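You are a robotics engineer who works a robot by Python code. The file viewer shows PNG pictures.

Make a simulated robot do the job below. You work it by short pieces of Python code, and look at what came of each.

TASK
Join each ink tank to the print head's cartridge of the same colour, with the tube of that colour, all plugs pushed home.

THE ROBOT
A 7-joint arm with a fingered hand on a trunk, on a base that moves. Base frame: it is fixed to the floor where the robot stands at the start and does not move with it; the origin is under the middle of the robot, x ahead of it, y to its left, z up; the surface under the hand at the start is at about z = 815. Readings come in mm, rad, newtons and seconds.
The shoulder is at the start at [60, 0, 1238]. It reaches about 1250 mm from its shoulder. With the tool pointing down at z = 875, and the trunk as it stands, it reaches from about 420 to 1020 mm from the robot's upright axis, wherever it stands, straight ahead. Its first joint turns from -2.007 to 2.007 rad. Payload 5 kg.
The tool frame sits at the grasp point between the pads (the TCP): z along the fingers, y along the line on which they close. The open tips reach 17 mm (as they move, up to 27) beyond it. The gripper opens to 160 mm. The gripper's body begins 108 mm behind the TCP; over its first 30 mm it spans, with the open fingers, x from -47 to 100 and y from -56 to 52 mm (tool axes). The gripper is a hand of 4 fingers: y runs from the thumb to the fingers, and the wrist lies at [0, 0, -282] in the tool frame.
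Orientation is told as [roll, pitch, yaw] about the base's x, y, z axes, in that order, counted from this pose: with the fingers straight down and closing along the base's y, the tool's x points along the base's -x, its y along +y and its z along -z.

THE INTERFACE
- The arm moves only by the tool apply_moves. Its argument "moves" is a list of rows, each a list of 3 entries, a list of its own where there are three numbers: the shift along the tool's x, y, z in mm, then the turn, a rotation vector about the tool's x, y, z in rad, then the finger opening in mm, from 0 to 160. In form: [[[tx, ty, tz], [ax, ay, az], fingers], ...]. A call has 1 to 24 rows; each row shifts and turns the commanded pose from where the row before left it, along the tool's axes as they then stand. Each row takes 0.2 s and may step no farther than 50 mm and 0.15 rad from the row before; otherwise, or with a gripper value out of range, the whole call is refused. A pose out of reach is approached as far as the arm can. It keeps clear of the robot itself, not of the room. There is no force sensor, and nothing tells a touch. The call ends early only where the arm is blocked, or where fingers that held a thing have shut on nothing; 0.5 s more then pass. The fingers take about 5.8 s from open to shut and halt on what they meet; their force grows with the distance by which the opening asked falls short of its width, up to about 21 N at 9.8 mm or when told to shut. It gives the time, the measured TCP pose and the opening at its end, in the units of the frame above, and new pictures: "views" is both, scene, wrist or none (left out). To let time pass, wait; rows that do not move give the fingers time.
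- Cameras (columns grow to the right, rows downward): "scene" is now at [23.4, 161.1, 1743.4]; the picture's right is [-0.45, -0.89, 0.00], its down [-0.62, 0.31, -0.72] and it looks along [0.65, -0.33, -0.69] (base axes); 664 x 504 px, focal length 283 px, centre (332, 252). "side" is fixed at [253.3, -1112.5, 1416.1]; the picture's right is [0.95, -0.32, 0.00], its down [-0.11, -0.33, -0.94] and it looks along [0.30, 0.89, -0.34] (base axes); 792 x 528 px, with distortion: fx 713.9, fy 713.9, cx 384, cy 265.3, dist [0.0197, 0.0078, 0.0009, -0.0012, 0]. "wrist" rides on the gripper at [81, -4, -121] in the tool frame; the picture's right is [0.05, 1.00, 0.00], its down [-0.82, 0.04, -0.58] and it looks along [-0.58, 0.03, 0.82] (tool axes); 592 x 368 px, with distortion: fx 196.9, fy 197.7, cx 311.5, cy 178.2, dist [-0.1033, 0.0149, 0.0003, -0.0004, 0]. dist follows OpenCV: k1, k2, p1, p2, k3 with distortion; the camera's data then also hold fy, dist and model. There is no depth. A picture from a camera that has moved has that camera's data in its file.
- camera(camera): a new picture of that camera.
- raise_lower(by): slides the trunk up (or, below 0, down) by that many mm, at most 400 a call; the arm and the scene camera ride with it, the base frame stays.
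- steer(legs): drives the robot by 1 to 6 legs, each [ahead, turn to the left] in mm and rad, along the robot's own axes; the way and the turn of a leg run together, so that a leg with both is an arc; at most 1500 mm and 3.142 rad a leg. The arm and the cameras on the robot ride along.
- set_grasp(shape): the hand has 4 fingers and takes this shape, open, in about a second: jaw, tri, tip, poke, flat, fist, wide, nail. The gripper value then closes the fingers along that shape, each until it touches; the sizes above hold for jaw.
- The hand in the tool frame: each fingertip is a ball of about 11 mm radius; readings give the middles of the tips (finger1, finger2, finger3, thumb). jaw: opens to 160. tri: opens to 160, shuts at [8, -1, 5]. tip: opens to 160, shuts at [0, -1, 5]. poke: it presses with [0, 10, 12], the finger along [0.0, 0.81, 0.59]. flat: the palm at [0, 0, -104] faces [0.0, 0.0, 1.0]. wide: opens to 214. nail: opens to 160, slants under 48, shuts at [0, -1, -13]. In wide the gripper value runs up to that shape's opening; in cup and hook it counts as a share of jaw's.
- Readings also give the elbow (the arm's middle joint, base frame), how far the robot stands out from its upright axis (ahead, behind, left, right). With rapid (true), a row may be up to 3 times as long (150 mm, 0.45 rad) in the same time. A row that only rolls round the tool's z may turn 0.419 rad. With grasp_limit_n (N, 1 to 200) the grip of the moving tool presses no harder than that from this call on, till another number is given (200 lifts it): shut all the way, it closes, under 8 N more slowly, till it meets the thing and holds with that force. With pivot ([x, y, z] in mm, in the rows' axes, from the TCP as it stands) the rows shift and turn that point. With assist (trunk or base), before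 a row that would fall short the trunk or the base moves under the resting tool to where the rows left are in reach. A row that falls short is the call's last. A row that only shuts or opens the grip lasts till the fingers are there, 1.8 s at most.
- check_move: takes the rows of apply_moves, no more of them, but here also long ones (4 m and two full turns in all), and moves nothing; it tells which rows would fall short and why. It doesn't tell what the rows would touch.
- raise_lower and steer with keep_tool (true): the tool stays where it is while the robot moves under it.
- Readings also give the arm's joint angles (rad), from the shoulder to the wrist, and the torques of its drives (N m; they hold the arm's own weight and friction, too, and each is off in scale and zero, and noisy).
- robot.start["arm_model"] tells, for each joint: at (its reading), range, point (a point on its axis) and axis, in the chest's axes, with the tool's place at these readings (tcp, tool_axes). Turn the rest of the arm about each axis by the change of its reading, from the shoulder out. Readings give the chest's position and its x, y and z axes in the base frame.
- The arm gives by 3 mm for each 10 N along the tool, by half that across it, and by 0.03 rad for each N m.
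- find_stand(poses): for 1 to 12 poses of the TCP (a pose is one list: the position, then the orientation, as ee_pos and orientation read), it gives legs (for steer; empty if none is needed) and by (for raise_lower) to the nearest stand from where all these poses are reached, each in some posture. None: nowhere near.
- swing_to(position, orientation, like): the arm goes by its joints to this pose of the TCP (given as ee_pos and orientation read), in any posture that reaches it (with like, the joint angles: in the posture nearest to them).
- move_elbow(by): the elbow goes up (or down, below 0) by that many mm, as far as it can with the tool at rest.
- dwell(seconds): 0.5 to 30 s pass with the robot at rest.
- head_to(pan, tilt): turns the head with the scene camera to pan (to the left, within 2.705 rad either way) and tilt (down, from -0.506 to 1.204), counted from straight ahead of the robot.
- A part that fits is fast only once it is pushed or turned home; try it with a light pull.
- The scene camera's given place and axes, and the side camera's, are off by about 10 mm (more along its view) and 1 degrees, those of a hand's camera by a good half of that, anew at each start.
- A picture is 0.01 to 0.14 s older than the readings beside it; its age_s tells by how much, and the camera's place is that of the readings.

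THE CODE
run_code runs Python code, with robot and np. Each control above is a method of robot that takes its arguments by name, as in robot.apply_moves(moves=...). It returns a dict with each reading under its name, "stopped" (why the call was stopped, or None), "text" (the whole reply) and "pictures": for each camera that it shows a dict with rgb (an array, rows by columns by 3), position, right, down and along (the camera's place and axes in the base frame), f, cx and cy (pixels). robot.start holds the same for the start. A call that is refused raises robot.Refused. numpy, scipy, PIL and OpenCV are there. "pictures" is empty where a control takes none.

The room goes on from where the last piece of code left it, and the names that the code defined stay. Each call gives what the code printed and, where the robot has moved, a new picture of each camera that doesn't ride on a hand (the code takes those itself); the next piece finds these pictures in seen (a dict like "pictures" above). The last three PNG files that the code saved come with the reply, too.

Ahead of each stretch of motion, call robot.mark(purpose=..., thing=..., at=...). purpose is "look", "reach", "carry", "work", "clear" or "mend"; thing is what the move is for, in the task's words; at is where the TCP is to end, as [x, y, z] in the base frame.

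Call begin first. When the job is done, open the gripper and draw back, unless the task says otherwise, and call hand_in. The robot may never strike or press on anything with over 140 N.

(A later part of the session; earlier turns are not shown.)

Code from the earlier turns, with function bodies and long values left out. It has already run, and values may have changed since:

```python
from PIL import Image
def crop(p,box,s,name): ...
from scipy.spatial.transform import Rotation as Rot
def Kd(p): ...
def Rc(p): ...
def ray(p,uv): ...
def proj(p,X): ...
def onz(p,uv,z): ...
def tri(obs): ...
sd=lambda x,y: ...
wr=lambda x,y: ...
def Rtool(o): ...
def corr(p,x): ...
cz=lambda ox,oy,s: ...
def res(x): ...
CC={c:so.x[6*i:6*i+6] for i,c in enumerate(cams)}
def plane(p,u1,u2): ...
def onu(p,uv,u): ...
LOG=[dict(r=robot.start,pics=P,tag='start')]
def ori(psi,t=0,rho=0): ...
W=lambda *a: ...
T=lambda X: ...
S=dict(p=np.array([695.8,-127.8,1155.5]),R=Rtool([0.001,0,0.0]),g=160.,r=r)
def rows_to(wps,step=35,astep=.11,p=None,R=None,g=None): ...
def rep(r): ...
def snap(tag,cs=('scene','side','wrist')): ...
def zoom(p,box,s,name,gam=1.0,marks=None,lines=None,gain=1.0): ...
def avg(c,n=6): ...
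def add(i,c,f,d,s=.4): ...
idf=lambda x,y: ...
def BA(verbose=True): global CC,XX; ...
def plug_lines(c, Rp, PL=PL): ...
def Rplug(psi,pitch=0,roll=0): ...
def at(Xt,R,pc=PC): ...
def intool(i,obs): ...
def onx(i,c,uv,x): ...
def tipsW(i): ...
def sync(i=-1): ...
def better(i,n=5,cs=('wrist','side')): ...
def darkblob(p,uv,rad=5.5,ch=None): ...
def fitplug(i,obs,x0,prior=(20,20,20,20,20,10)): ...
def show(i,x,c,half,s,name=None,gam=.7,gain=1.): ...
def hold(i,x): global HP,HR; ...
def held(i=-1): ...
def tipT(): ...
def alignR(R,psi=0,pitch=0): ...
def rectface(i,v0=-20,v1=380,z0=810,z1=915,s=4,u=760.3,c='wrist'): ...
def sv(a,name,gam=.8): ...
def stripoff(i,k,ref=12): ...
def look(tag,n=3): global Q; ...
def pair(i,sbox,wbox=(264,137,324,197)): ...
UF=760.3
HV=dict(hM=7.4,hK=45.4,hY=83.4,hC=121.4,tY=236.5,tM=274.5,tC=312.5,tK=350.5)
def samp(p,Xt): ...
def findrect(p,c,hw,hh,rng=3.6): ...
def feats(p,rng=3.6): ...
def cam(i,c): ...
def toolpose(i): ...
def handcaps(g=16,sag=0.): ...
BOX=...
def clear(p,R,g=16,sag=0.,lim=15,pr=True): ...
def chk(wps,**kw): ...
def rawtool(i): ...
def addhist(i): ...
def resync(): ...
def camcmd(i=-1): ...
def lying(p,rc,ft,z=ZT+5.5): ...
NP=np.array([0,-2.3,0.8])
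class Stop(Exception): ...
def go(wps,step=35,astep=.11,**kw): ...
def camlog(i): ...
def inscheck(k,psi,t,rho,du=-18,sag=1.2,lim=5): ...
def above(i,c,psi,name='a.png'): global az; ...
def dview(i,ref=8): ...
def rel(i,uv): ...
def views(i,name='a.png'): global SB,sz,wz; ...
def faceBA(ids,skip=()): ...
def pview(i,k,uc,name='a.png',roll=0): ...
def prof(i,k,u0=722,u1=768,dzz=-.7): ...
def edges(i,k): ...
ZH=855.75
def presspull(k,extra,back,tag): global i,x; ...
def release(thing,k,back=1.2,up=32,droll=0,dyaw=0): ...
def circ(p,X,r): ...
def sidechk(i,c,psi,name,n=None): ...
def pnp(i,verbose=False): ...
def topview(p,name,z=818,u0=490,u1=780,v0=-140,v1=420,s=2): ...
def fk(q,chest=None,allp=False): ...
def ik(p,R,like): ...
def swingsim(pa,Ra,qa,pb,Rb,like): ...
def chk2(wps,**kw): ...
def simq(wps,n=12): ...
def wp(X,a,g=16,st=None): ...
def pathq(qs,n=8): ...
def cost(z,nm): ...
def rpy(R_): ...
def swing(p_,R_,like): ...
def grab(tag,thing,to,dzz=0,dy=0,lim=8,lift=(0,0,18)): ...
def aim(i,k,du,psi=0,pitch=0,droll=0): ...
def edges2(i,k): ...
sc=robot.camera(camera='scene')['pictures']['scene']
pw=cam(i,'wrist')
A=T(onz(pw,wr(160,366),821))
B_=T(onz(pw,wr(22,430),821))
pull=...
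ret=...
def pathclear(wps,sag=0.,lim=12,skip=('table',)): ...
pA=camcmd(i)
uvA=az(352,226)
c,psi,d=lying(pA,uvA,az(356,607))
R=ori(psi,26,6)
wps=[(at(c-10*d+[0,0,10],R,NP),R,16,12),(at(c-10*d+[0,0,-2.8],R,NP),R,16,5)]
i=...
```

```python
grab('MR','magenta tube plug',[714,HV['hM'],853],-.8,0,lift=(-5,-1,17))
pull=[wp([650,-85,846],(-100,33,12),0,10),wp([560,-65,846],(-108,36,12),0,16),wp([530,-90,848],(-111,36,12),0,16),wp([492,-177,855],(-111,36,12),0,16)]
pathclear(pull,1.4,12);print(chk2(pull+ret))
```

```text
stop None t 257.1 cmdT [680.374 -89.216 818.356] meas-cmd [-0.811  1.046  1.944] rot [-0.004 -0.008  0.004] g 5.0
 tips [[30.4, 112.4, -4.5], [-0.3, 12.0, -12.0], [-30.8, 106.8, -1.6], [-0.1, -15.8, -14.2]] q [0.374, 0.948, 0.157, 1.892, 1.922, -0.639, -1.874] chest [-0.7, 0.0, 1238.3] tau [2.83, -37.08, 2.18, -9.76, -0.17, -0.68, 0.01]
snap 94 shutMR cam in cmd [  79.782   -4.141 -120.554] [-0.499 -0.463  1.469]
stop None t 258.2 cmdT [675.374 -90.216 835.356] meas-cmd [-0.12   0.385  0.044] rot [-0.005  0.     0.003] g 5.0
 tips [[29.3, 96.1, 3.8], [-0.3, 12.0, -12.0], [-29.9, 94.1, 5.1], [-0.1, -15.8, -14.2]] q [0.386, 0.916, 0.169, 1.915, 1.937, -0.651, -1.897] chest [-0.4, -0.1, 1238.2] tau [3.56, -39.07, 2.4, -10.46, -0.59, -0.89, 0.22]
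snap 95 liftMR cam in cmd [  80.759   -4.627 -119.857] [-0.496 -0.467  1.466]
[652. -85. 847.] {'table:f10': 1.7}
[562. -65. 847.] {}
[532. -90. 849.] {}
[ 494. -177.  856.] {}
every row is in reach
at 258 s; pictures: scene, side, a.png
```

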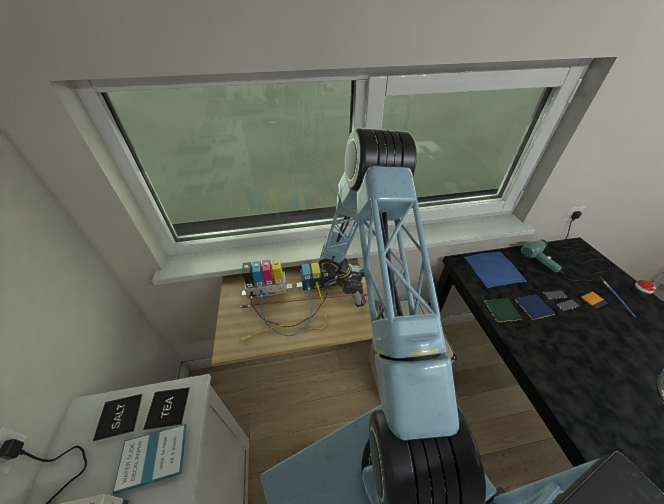

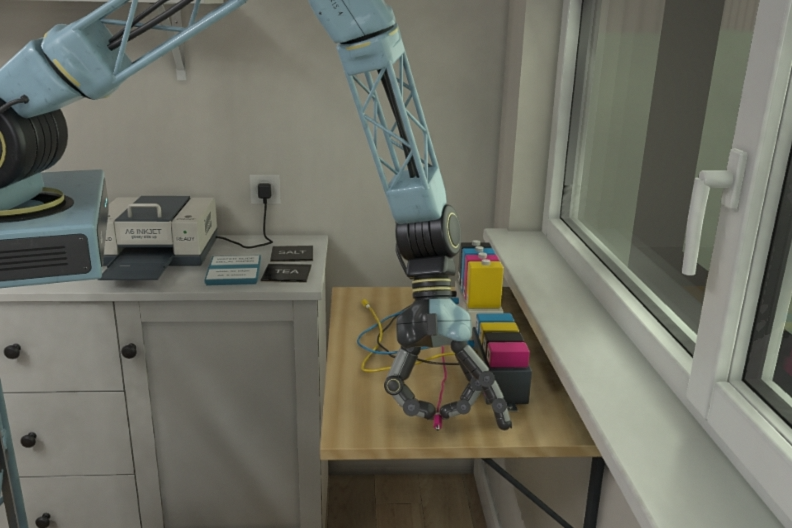

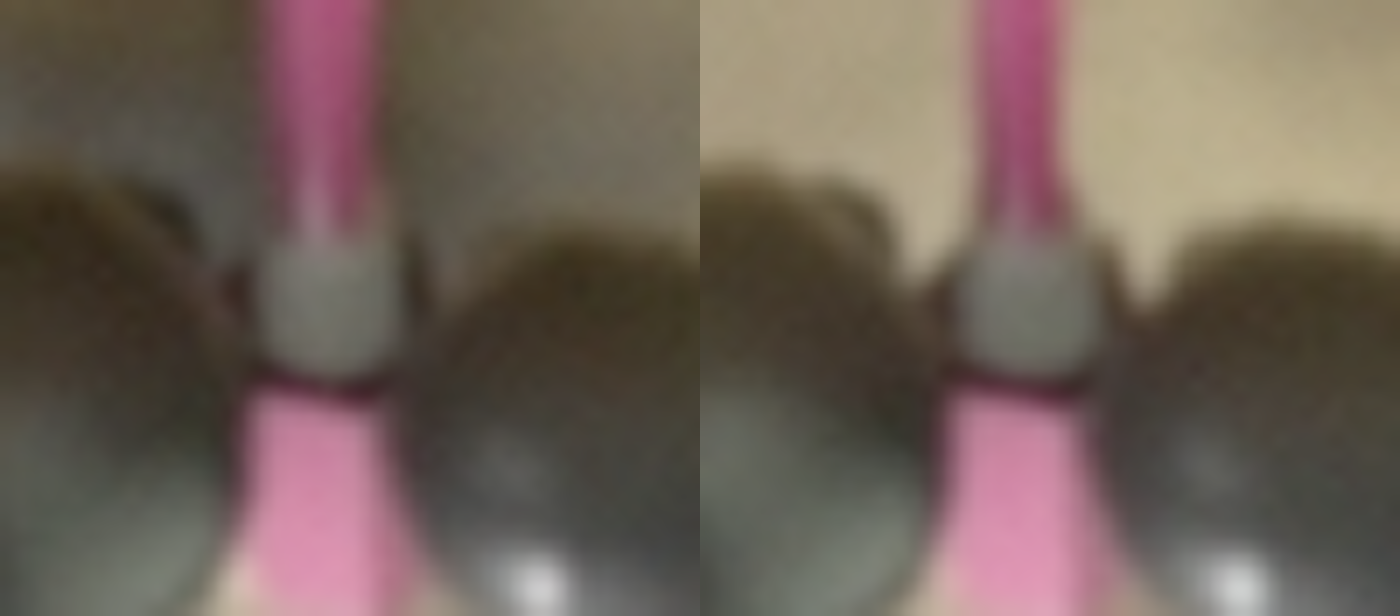

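```python
robot.mark(purpose='carry',thing='magenta tube plug',at=list(pull[-1][0]))
go(pull,grasp_limit_n=8)
i=look('pulledM',2);dview(i,95)
zoom(cam(i,'side'),(270,260,520,500),4,'b.png',.8,gain=1.2);
def scn(name='c.png',n=3):
    global sc
    sc=robot.camera(camera='scene')['pictures']['scene'];sc['rgb']=np.mean([sc['rgb']]+[robot.camera(camera='scene')['pictures']['scene']['rgb'] for _ in range(n-1)],0).astype(np.uint8);topview(corr(sc,CC['scene']),name,821,v1=480)
scn()
```

```text
stop None t 262.3 cmdT [ 494.143 -177.319  856.111] meas-cmd [0.446 0.534 0.589] rot [ 0.     0.005 -0.001] g 5.0
 tips [[29.6, 95.2, 4.9], [-0.3, 12.0, -12.0], [-30.1, 93.9, 3.9], [-0.1, -15.8, -14.2]] q [0.26, 0.841, -0.073, 2.283, 1.667, -0.604, -1.269] chest [-0.9, -0.8, 1239.5] tau [4.07, -33.43, -1.28, -6.32, -0.14, -1.45, 0.15]
snap 96 pulledM cam in cmd [  81.389   -4.799 -121.794] [-0.49  -0.47   1.462]
at 262 s; pictures: scene, side, a.png, b.png, c.png
```

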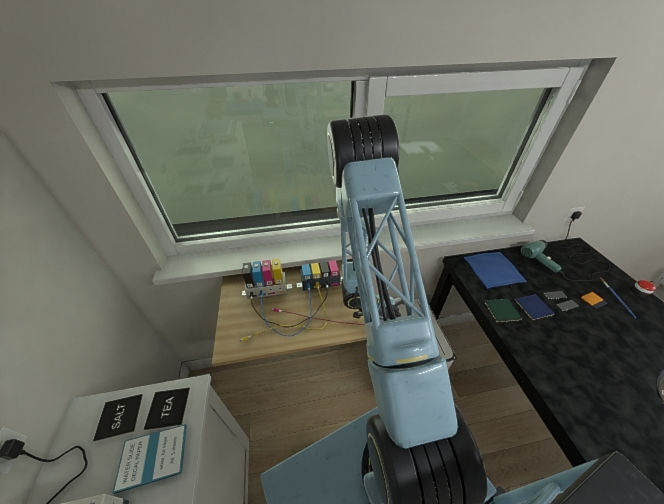

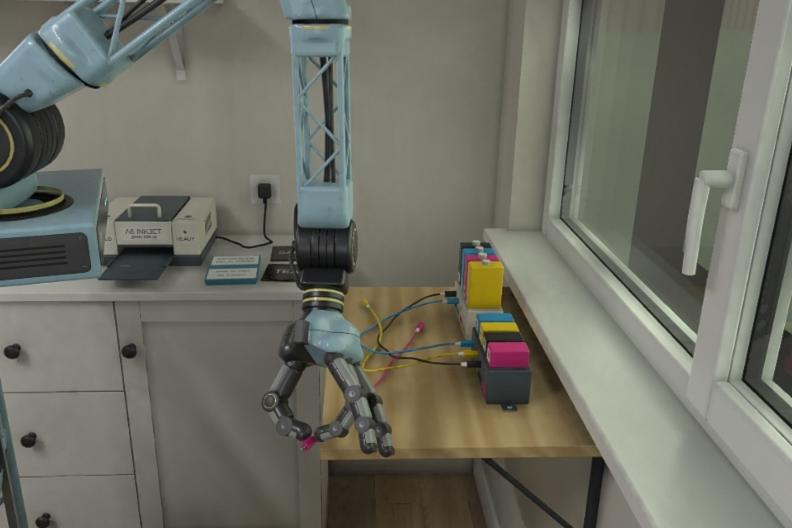

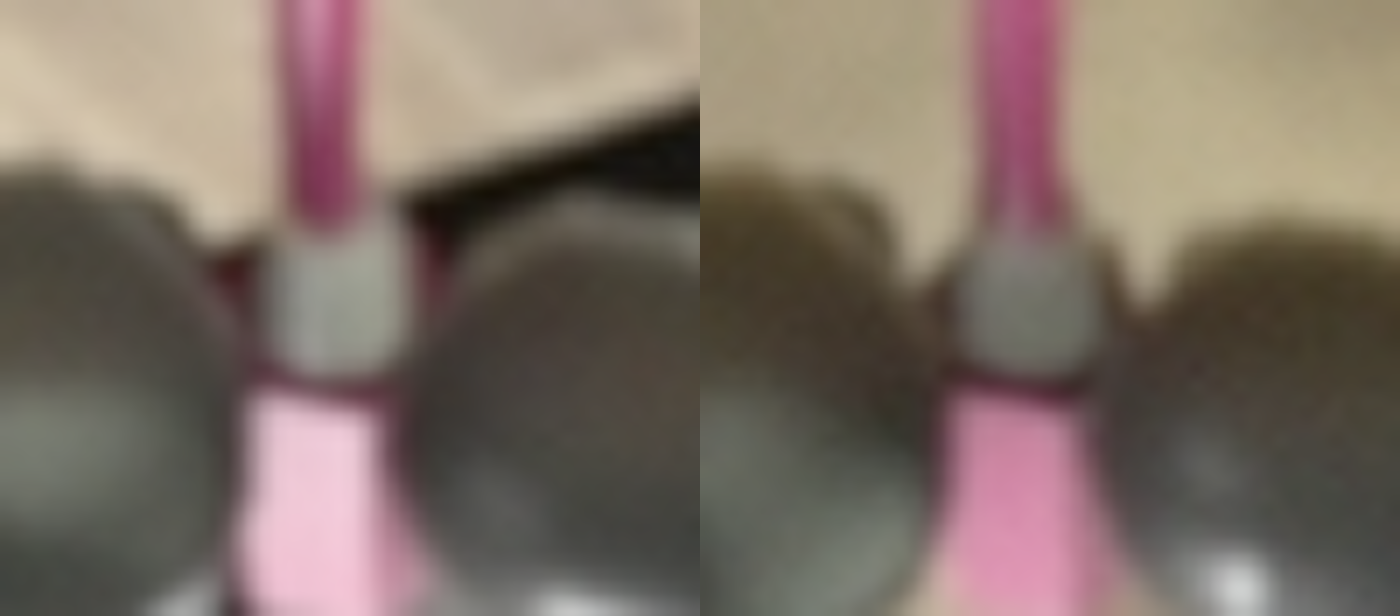

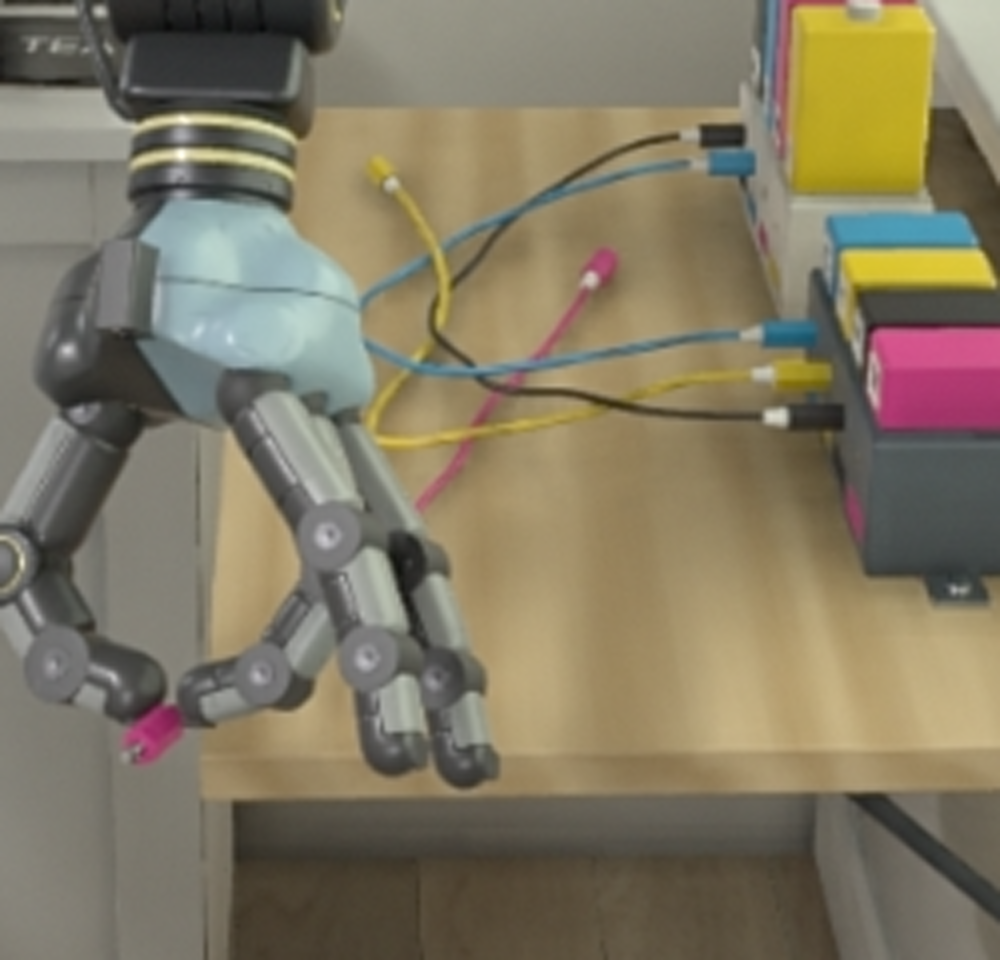

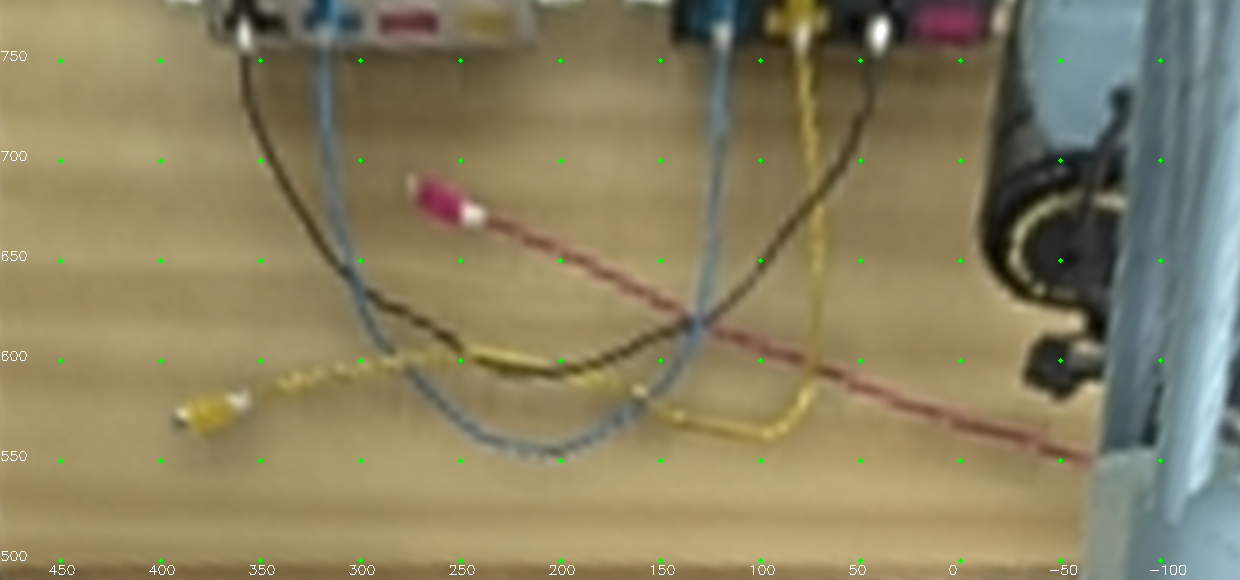

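```python
ret=[wp([497,-196,858],(-103,36,12),0,10),wp([565,-165,866],(-68,38,17),0,18),wp([645,-80,868],(-26,34,31),0,20),wp([694,-6,862],(-6,28,40),0,15),wp([714,HV['hM']+3,851.5],(0,25,42),0,9)]
print(chk2(ret))
if pathclear(ret,1.47,14)>3:
    robot.mark(purpose='carry',thing='magenta tube plug',at=list(ret[-1][0]))
    go(ret,grasp_limit_n=8)
    i=look('preMH',6);addhist(i);resync();scn();zoom(cam(i,'side'),(300,250,520,460),5,'b.png',.8,gain=1.2);pnp(i,True);views(i)
```

```text
every row is in reach
[ 499. -196.  859.] {}
[ 567. -164.  867.] {}
[645. -78. 870.] {}
[694.  -5. 864.] {}
[714.  11. 854.] {'table:th1': 11.1, 'table:th0': 11.1, 'cart:f30': 13.4}
stop None t 268.6 cmdT [713.662  10.824 853.578] meas-cmd [0.843 0.928 1.322] rot [-0.002  0.     0.001] g 4.9
 tips [[29.6, 95.2, 4.9], [-0.3, 12.0, -12.0], [-30.1, 93.9, 3.9], [-0.1, -15.8, -14.2]] q [0.908, 1.009, 0.367, 1.986, -1.611, -0.508, -0.192] chest [-0.4, 0.1, 1237.6] tau [3.84, -37.32, 7.65, -9.0, 0.2, -1.53, 0.21]
snap 97 preMH cam in cmd [  80.159   -3.508 -121.37 ] [-0.488 -0.47   1.468]
resync [0.102 0.038 0.154] [-0. -0.  0.] rms 0.69
pnp 97 11 rms px 0.12 cam [597.648 -34.765 918.243] [ 2.252  0.927  0.004  0.002 -0.001 -0.001]
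{'lhM': [-0.04, -0.07], 'lhC': [0.19, -0.22], 'ltY': [-0.18, 0.21], 'shK': [-0.01, 0.3], 'stY': [-0.03, -0.17], 'stM': [0.02, -0.09], 'ltM': [0.09, 0.06], 'stC': [0.05, -0.07], 'ltC': [0.01, 0.08], 'stK': [-0.01, -0.03], 'ltK': [-0.07, 0.06]}
NP [714.86   10.474 853.901] cmd [714.103   9.637 851.654]
at 269 s; pictures: scene, side, c.png, b.png, a.png
```

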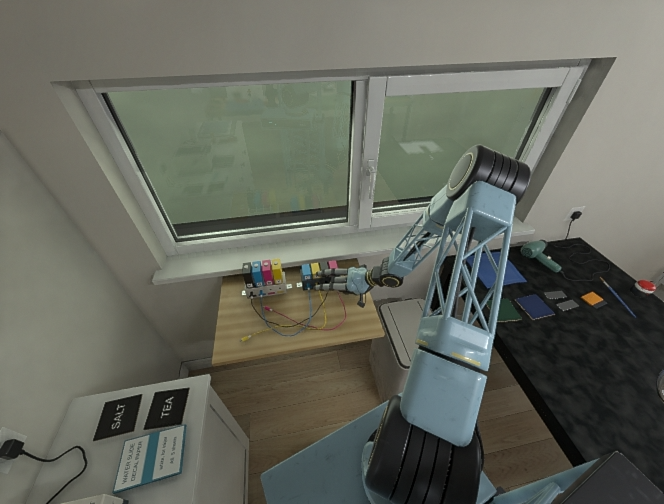

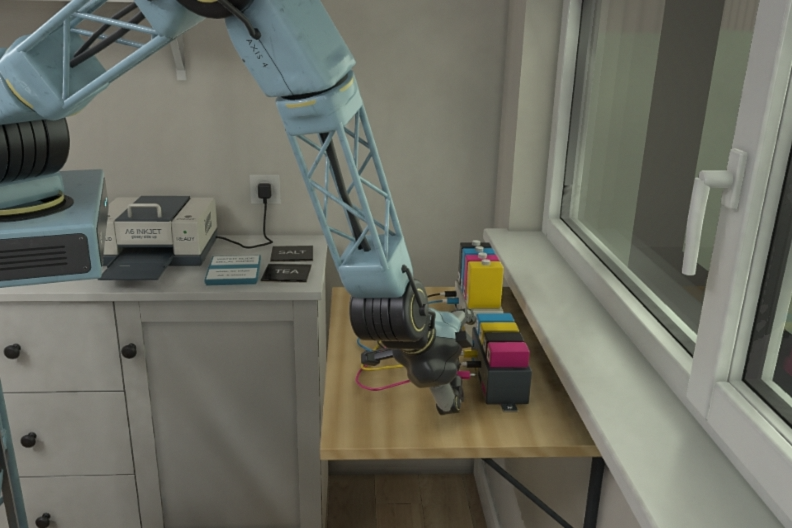

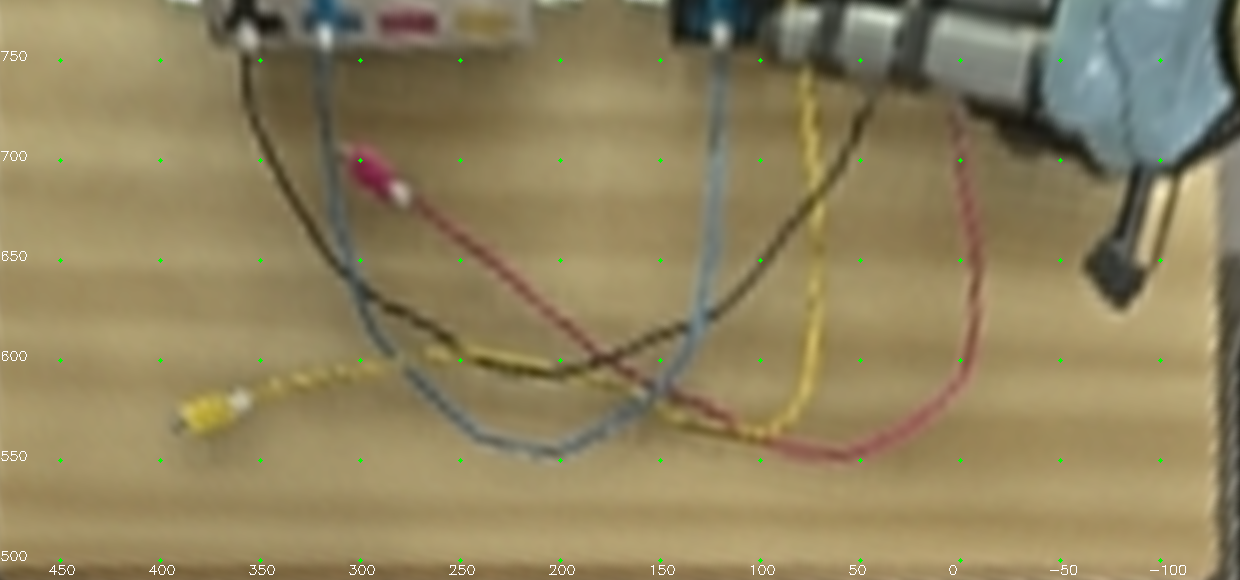

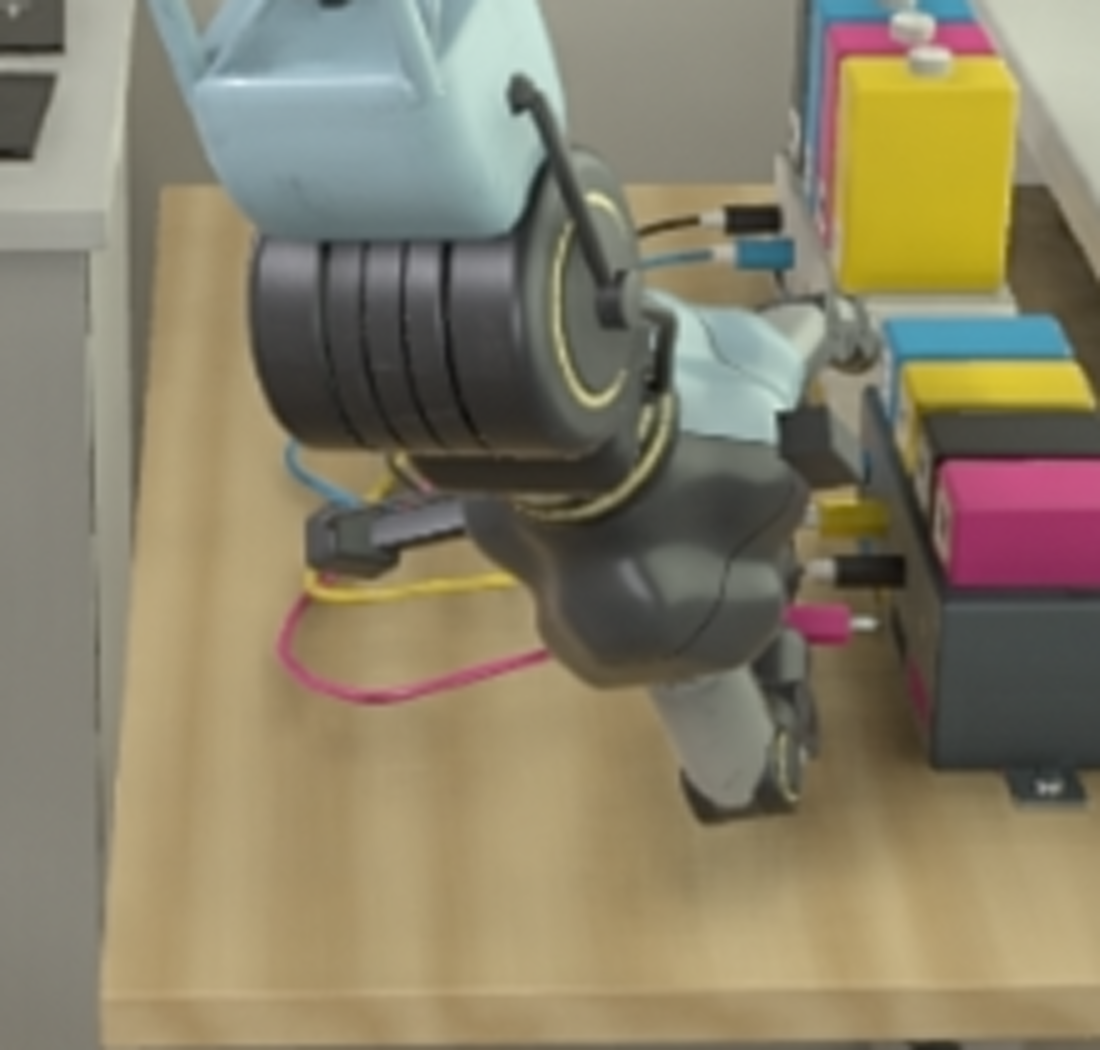

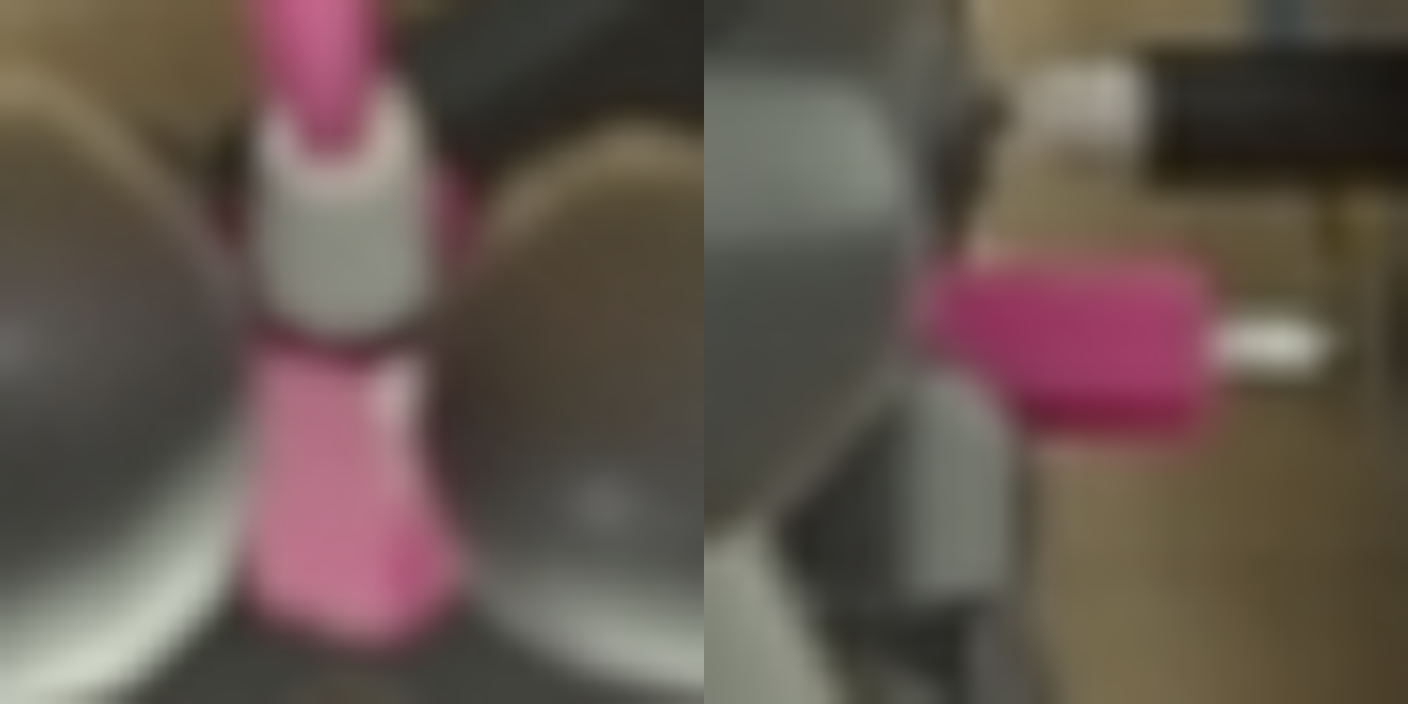

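```python
x=fitplug(i,[('wrist',(-12,3.2,5.54),wz(372,363),(.6,.4)),('wrist','rc',wz(341,245),(.3,.6)),('wrist','fTR',wz(268,623),.45),('wrist','fTL',wz(390,657),.45),('wrist',(12,6.4,0),wz(476,578),.6),('wrist','col',wz(335,128),(.5,1)),('side','fc',np.array(sz(1212,350))-[0,.3],.3),('side','tip',np.array(sz(1333,349))-[0,.3],(.5,.3))],[724,7,856,0,0,55],prior=(20,20,20,20,20,10))
Image.fromarray(np.hstack([show(i,x,'wrist',22,16,gain=1.5),show(i,x,'side',16,22,gain=1.3)])).save('a.png')
k='hM';hold(i,x);p1,Ri=aim(i,k,-4);print(T(p1-S['p']),np.degrees(T(Rot.from_matrix(Ri@S['R'].T).as_rotvec())))
pathclear([(p1,Ri,0),(p1+W(18,0,0),Ri,0)],1.47,12)
```

```text
plug [723.911   8.145 856.113  -2.794   2.731  53.307] tip [744.862   7.122 857.114] res [ 0.7  0.3 -0.1  0.4 -1.1  0.2 -0.4 -0.6  0.2 -0.6 -0.  -0.8  0.2 -0.6  0.3 -0.9]
wrist (np.int64(271), np.int64(152), np.int64(315), np.int64(196)) 16
side (np.int64(446), np.int64(358), np.int64(478), np.int64(390)) 22
[11.231 -2.006  0.088] [0.    2.732 2.792]
[725.   9. 854.] {'cart:f30': 4.8, 'table:th1': 11.3, 'table:th0': 11.3}
[743.   9. 854.] {'cart:f30': 2.5, 'head:th0': 10.0, 'head:f20': 11.2, 'table:th1': 11.7, 'table:th0': 11.7}
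at 269 s; pictures: a.png
```

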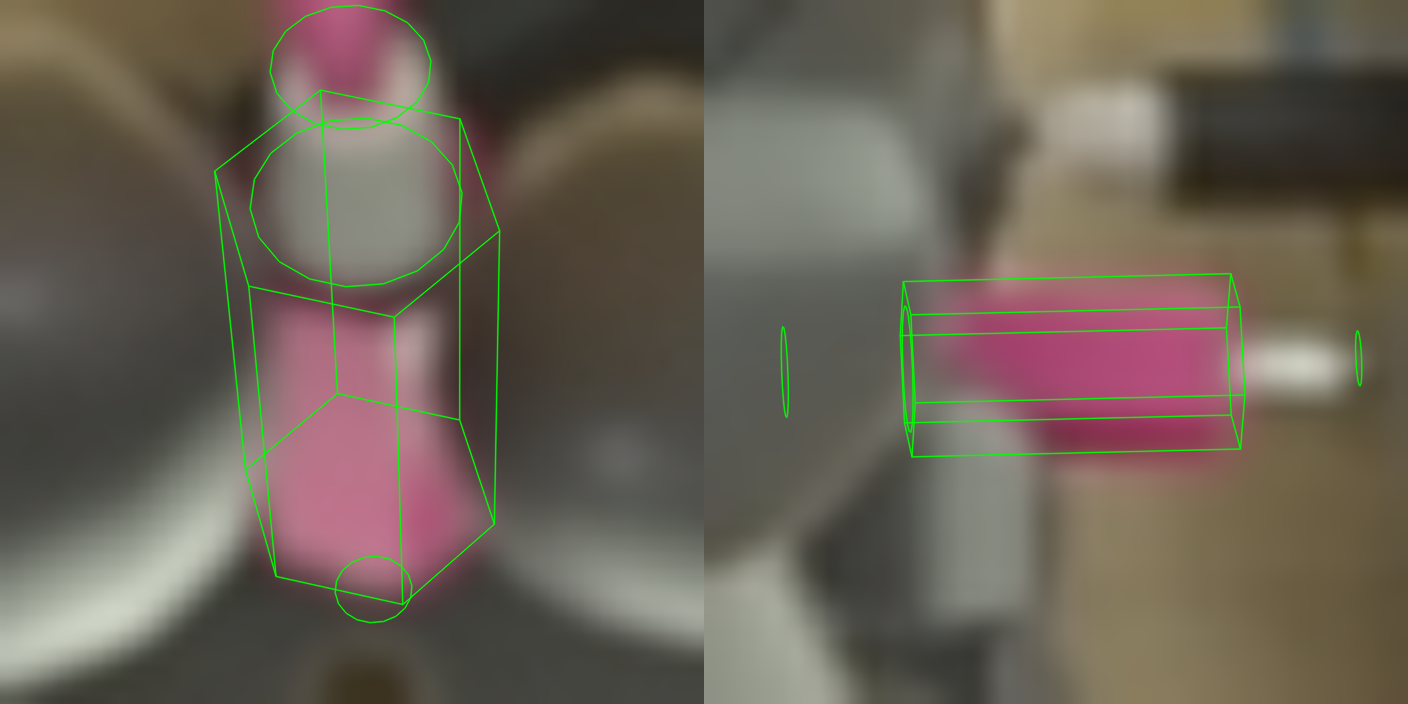

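```python
def holeview(i,k,name='a.png'):
    p=cam(i,'wrist');m=np.round(proj(p,W(UF,HV[k],ZH))).astype(int);box=(m[0]-14,m[1]-14,m[0]+14,m[1]+14)
    L=[proj(p,[W(UF,HV[k]+r*np.cos(a),ZH+r*np.sin(a)) for a in np.linspace(0,6.284,30)]) for r in (3.3,4.6)]
    Image.fromarray(np.hstack([zoom(p,box,22,None,.7,gain=2.2),zoom(p,box,22,None,.7,gain=2.2,lines=L)])).save(name)
holeview(i,'hM')
Image.fromarray(np.hstack([show(i,[748.3,HV[kk],ZH,0,0,ro],'wrist',16,14,gain=1.6) for kk,ro in (('hK',39),('hY',44),('hC',27))])).save('b.png')
```

```text
wrist (np.int64(309), np.int64(150), np.int64(341), np.int64(182)) 14
wrist (np.int64(337), np.int64(130), np.int64(369), np.int64(162)) 14
wrist (np.int64(361), np.int64(113), np.int64(393), np.int64(145)) 14
at 269 s; pictures: a.png, b.png
```

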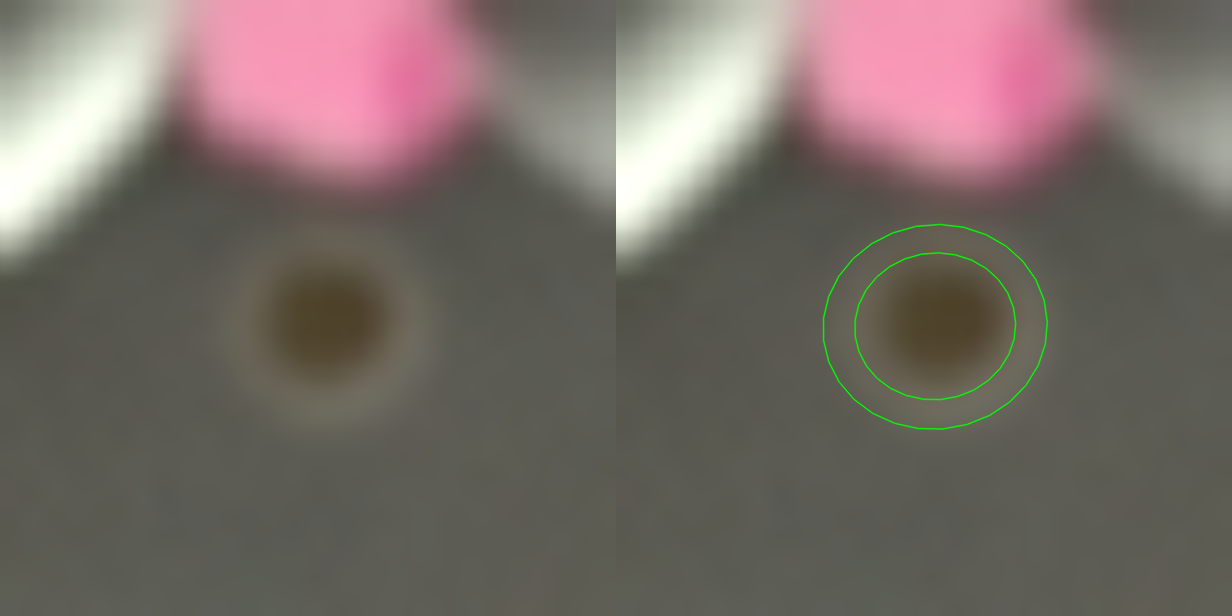

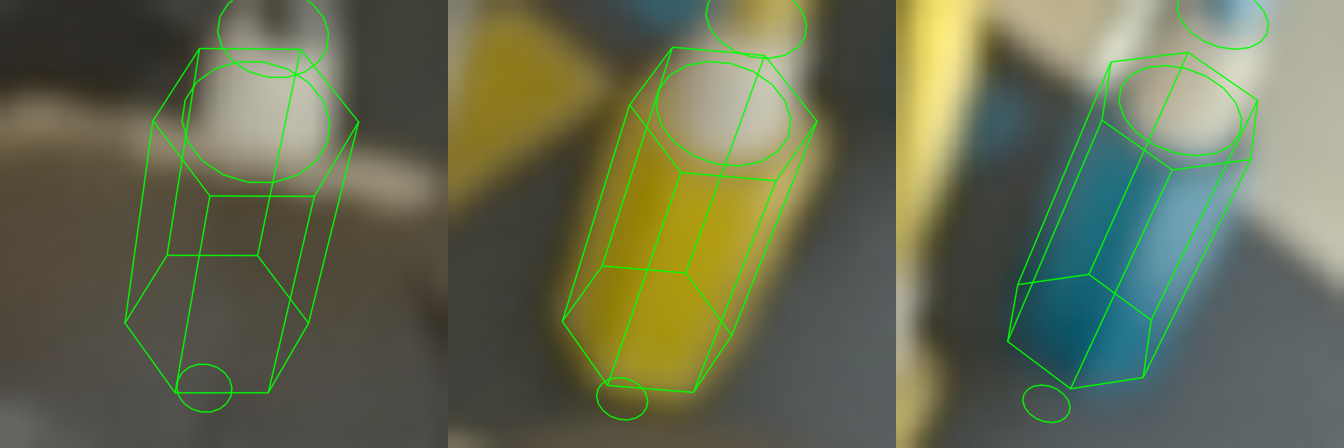

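```python
p1,Ri=aim(i,k,-4,0,0,2);p1=p1+W(0,.2,.2)
robot.mark(purpose='work',thing='magenta plug into print head cartridge M',at=list(p1+W(14,0,0)))
wps=[(p1,Ri,0,4),(p1+W(8,0,0),Ri,0,2)]
if pathclear(wps+[(p1+W(18,0,0),Ri,0)],1.47,10)>2:
    go(wps,grasp_limit_n=10)
    i=look('pushMH1',4);pnp(i);x=held(i);tp,tR=toolpose(i);e=edges(i,k);print(x,e,T(tp-S['p']));pview(i,k,e[0]-12,roll=x[5])
```

```text
[725.   9. 854.] {'cart:f30': 7.1}
[733.   9. 854.] {'cart:f30': 5.1}
[743.   9. 854.] {'cart:f30': 5.1, 'head:th0': 10.0}
stop None t 270.3 cmdT [732.995   9.043 854.128] meas-cmd [-0.858 -0.317  0.572] rot [-0.003  0.002 -0.003] g 4.4
 tips [[29.4, 95.3, 4.4], [-0.3, 12.0, -12.0], [-30.1, 93.9, 3.9], [-0.1, -15.8, -14.2]] q [0.843, 1.016, 0.298, 1.89, -1.812, -0.595, 0.054] chest [-0.6, 0.1, 1237.6] tau [3.22, -40.52, 6.91, -11.92, 0.91, -1.29, 0.27]
snap 98 pushMH1 cam in cmd [  81.438   -3.324 -123.114] [-0.488 -0.473  1.467]
pnp 98 11 rms px 0.04 cam [619.336 -45.02  922.195] [ 1.65  -0.648 -0.688 -0.002 -0.003  0.002]
[740.699   5.406 856.075  -0.384   0.088  55.206] (np.float64(758.8), np.float64(741.9)) [-1.816 -0.485  2.352]
wrist (np.int64(272), np.int64(155), np.int64(316), np.int64(199)) 16
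side (np.int64(460), np.int64(359), np.int64(492), np.int64(391)) 22
at 270 s; pictures: scene, side, a.png
```

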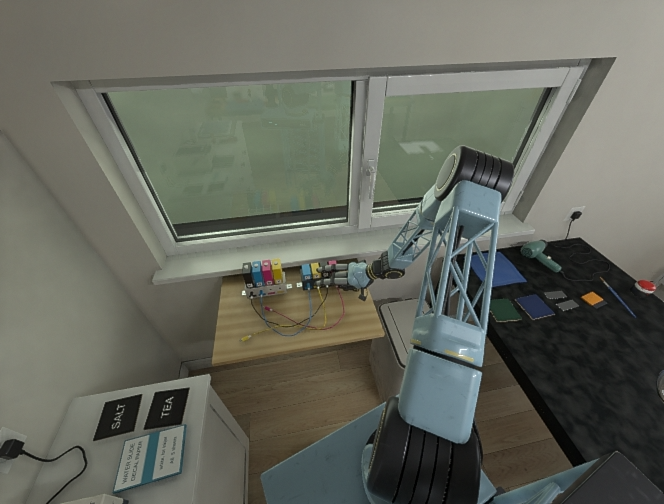

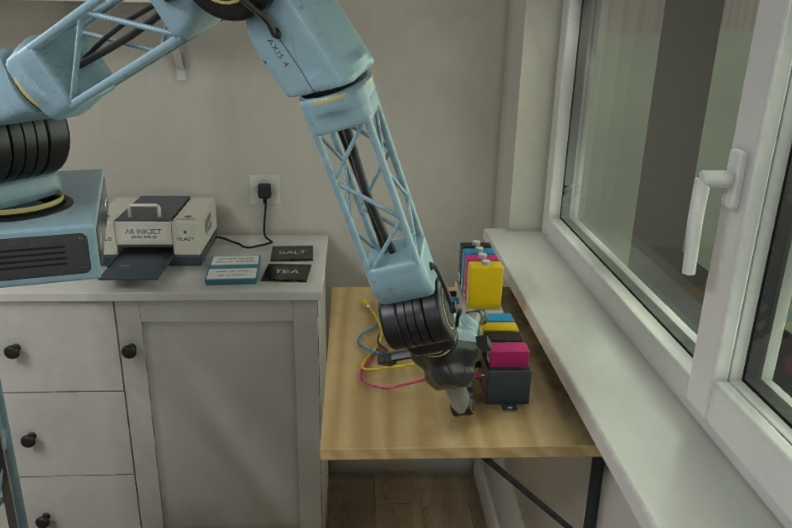

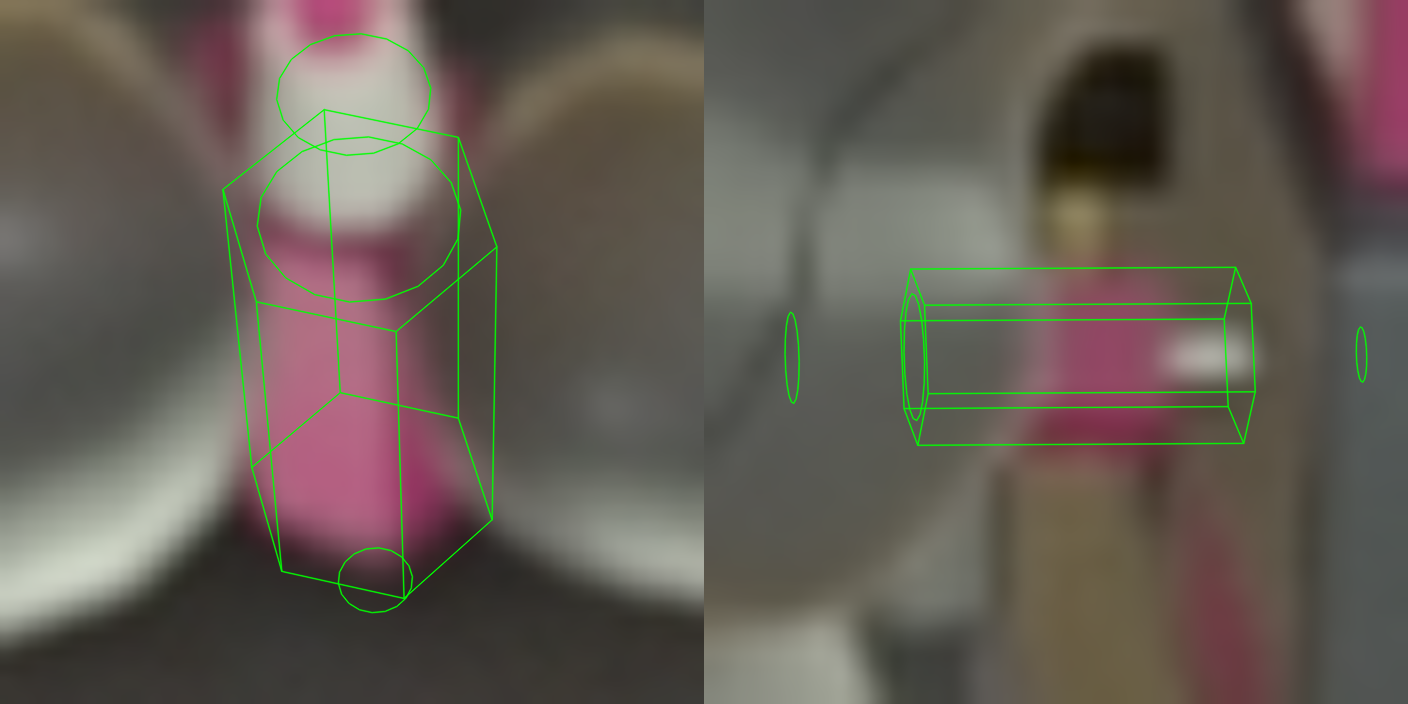

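```python
pview(i,k,741.2,roll=x[5])
```

```text
wrist (np.int64(272), np.int64(151), np.int64(316), np.int64(195)) 16
side (np.int64(457), np.int64(359), np.int64(489), np.int64(391)) 22
at 270 s; pictures: a.png
```

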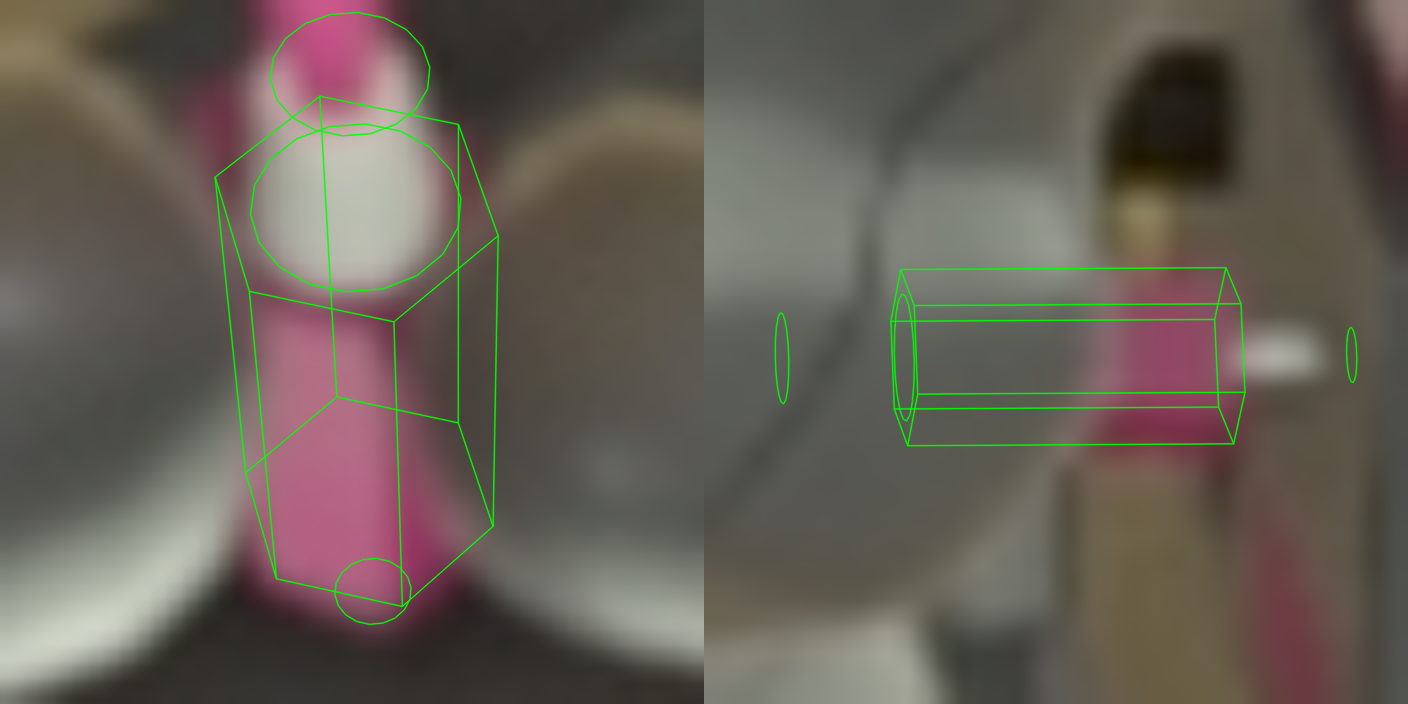

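```python
p=S['p'].copy()
go([(p+W(4.5,.5,0),None,0,1.5)],grasp_limit_n=15)
go([(p+W(11.5,.3,.5),None,0,2.4)],grasp_limit_n=200)
i=look('pushMH2',4);pnp(i);x=held(i);tp,tR=toolpose(i);e=edges(i,k);print(x,e,T(tp-S['p']));pview(i,k,748.3,roll=x[5])
```

```text
stop None t 271.5 cmdT [737.495   9.543 854.128] meas-cmd [-2.958  0.605  1.672] rot [-0.003  0.002 -0.005] g 4.3
 tips [[29.4, 95.3, 4.4], [-0.3, 12.0, -12.0], [-30.1, 93.9, 3.9], [-0.6, -16.7, -13.4]] q [0.836, 1.018, 0.295, 1.881, -1.815, -0.597, 0.065] chest [-0.5, 0.1, 1237.5] tau [3.02, -40.55, 8.01, -12.49, 0.61, -1.33, 0.33]
stop None t 272.8 cmdT [744.495   9.343 854.628] meas-cmd [-1.989 -0.12   0.872] rot [-0.003  0.002 -0.003] g 2.9
 tips [[29.4, 95.3, 4.4], [0.0, 11.8, -11.7], [-30.1, 93.9, 3.9], [-0.6, -16.7, -13.4]] q [0.827, 1.021, 0.29, 1.864, -1.826, -0.604, 0.084] chest [-0.7, 0.1, 1237.6] tau [2.64, -41.58, 7.92, -13.34, 0.86, -0.91, 0.29]
snap 99 pushMH2 cam in cmd [  82.601   -4.337 -122.679] [-0.49  -0.472  1.467]
pnp 99 8 rms px 0.05 cam [630.568 -44.982 922.008] [ 1.95   0.151 -0.392 -0.002 -0.001 -0.   ]
[751.984   5.821 856.273  -0.223   0.257  55.238] (np.float64(756.3), np.float64(736.9)) [-2.041 -0.397  2.024]
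wrist (np.int64(271), np.int64(148), np.int64(315), np.int64(192)) 16
side (np.int64(461), np.int64(359), np.int64(493), np.int64(391)) 22
at 273 s; pictures: scene, side, a.png
```

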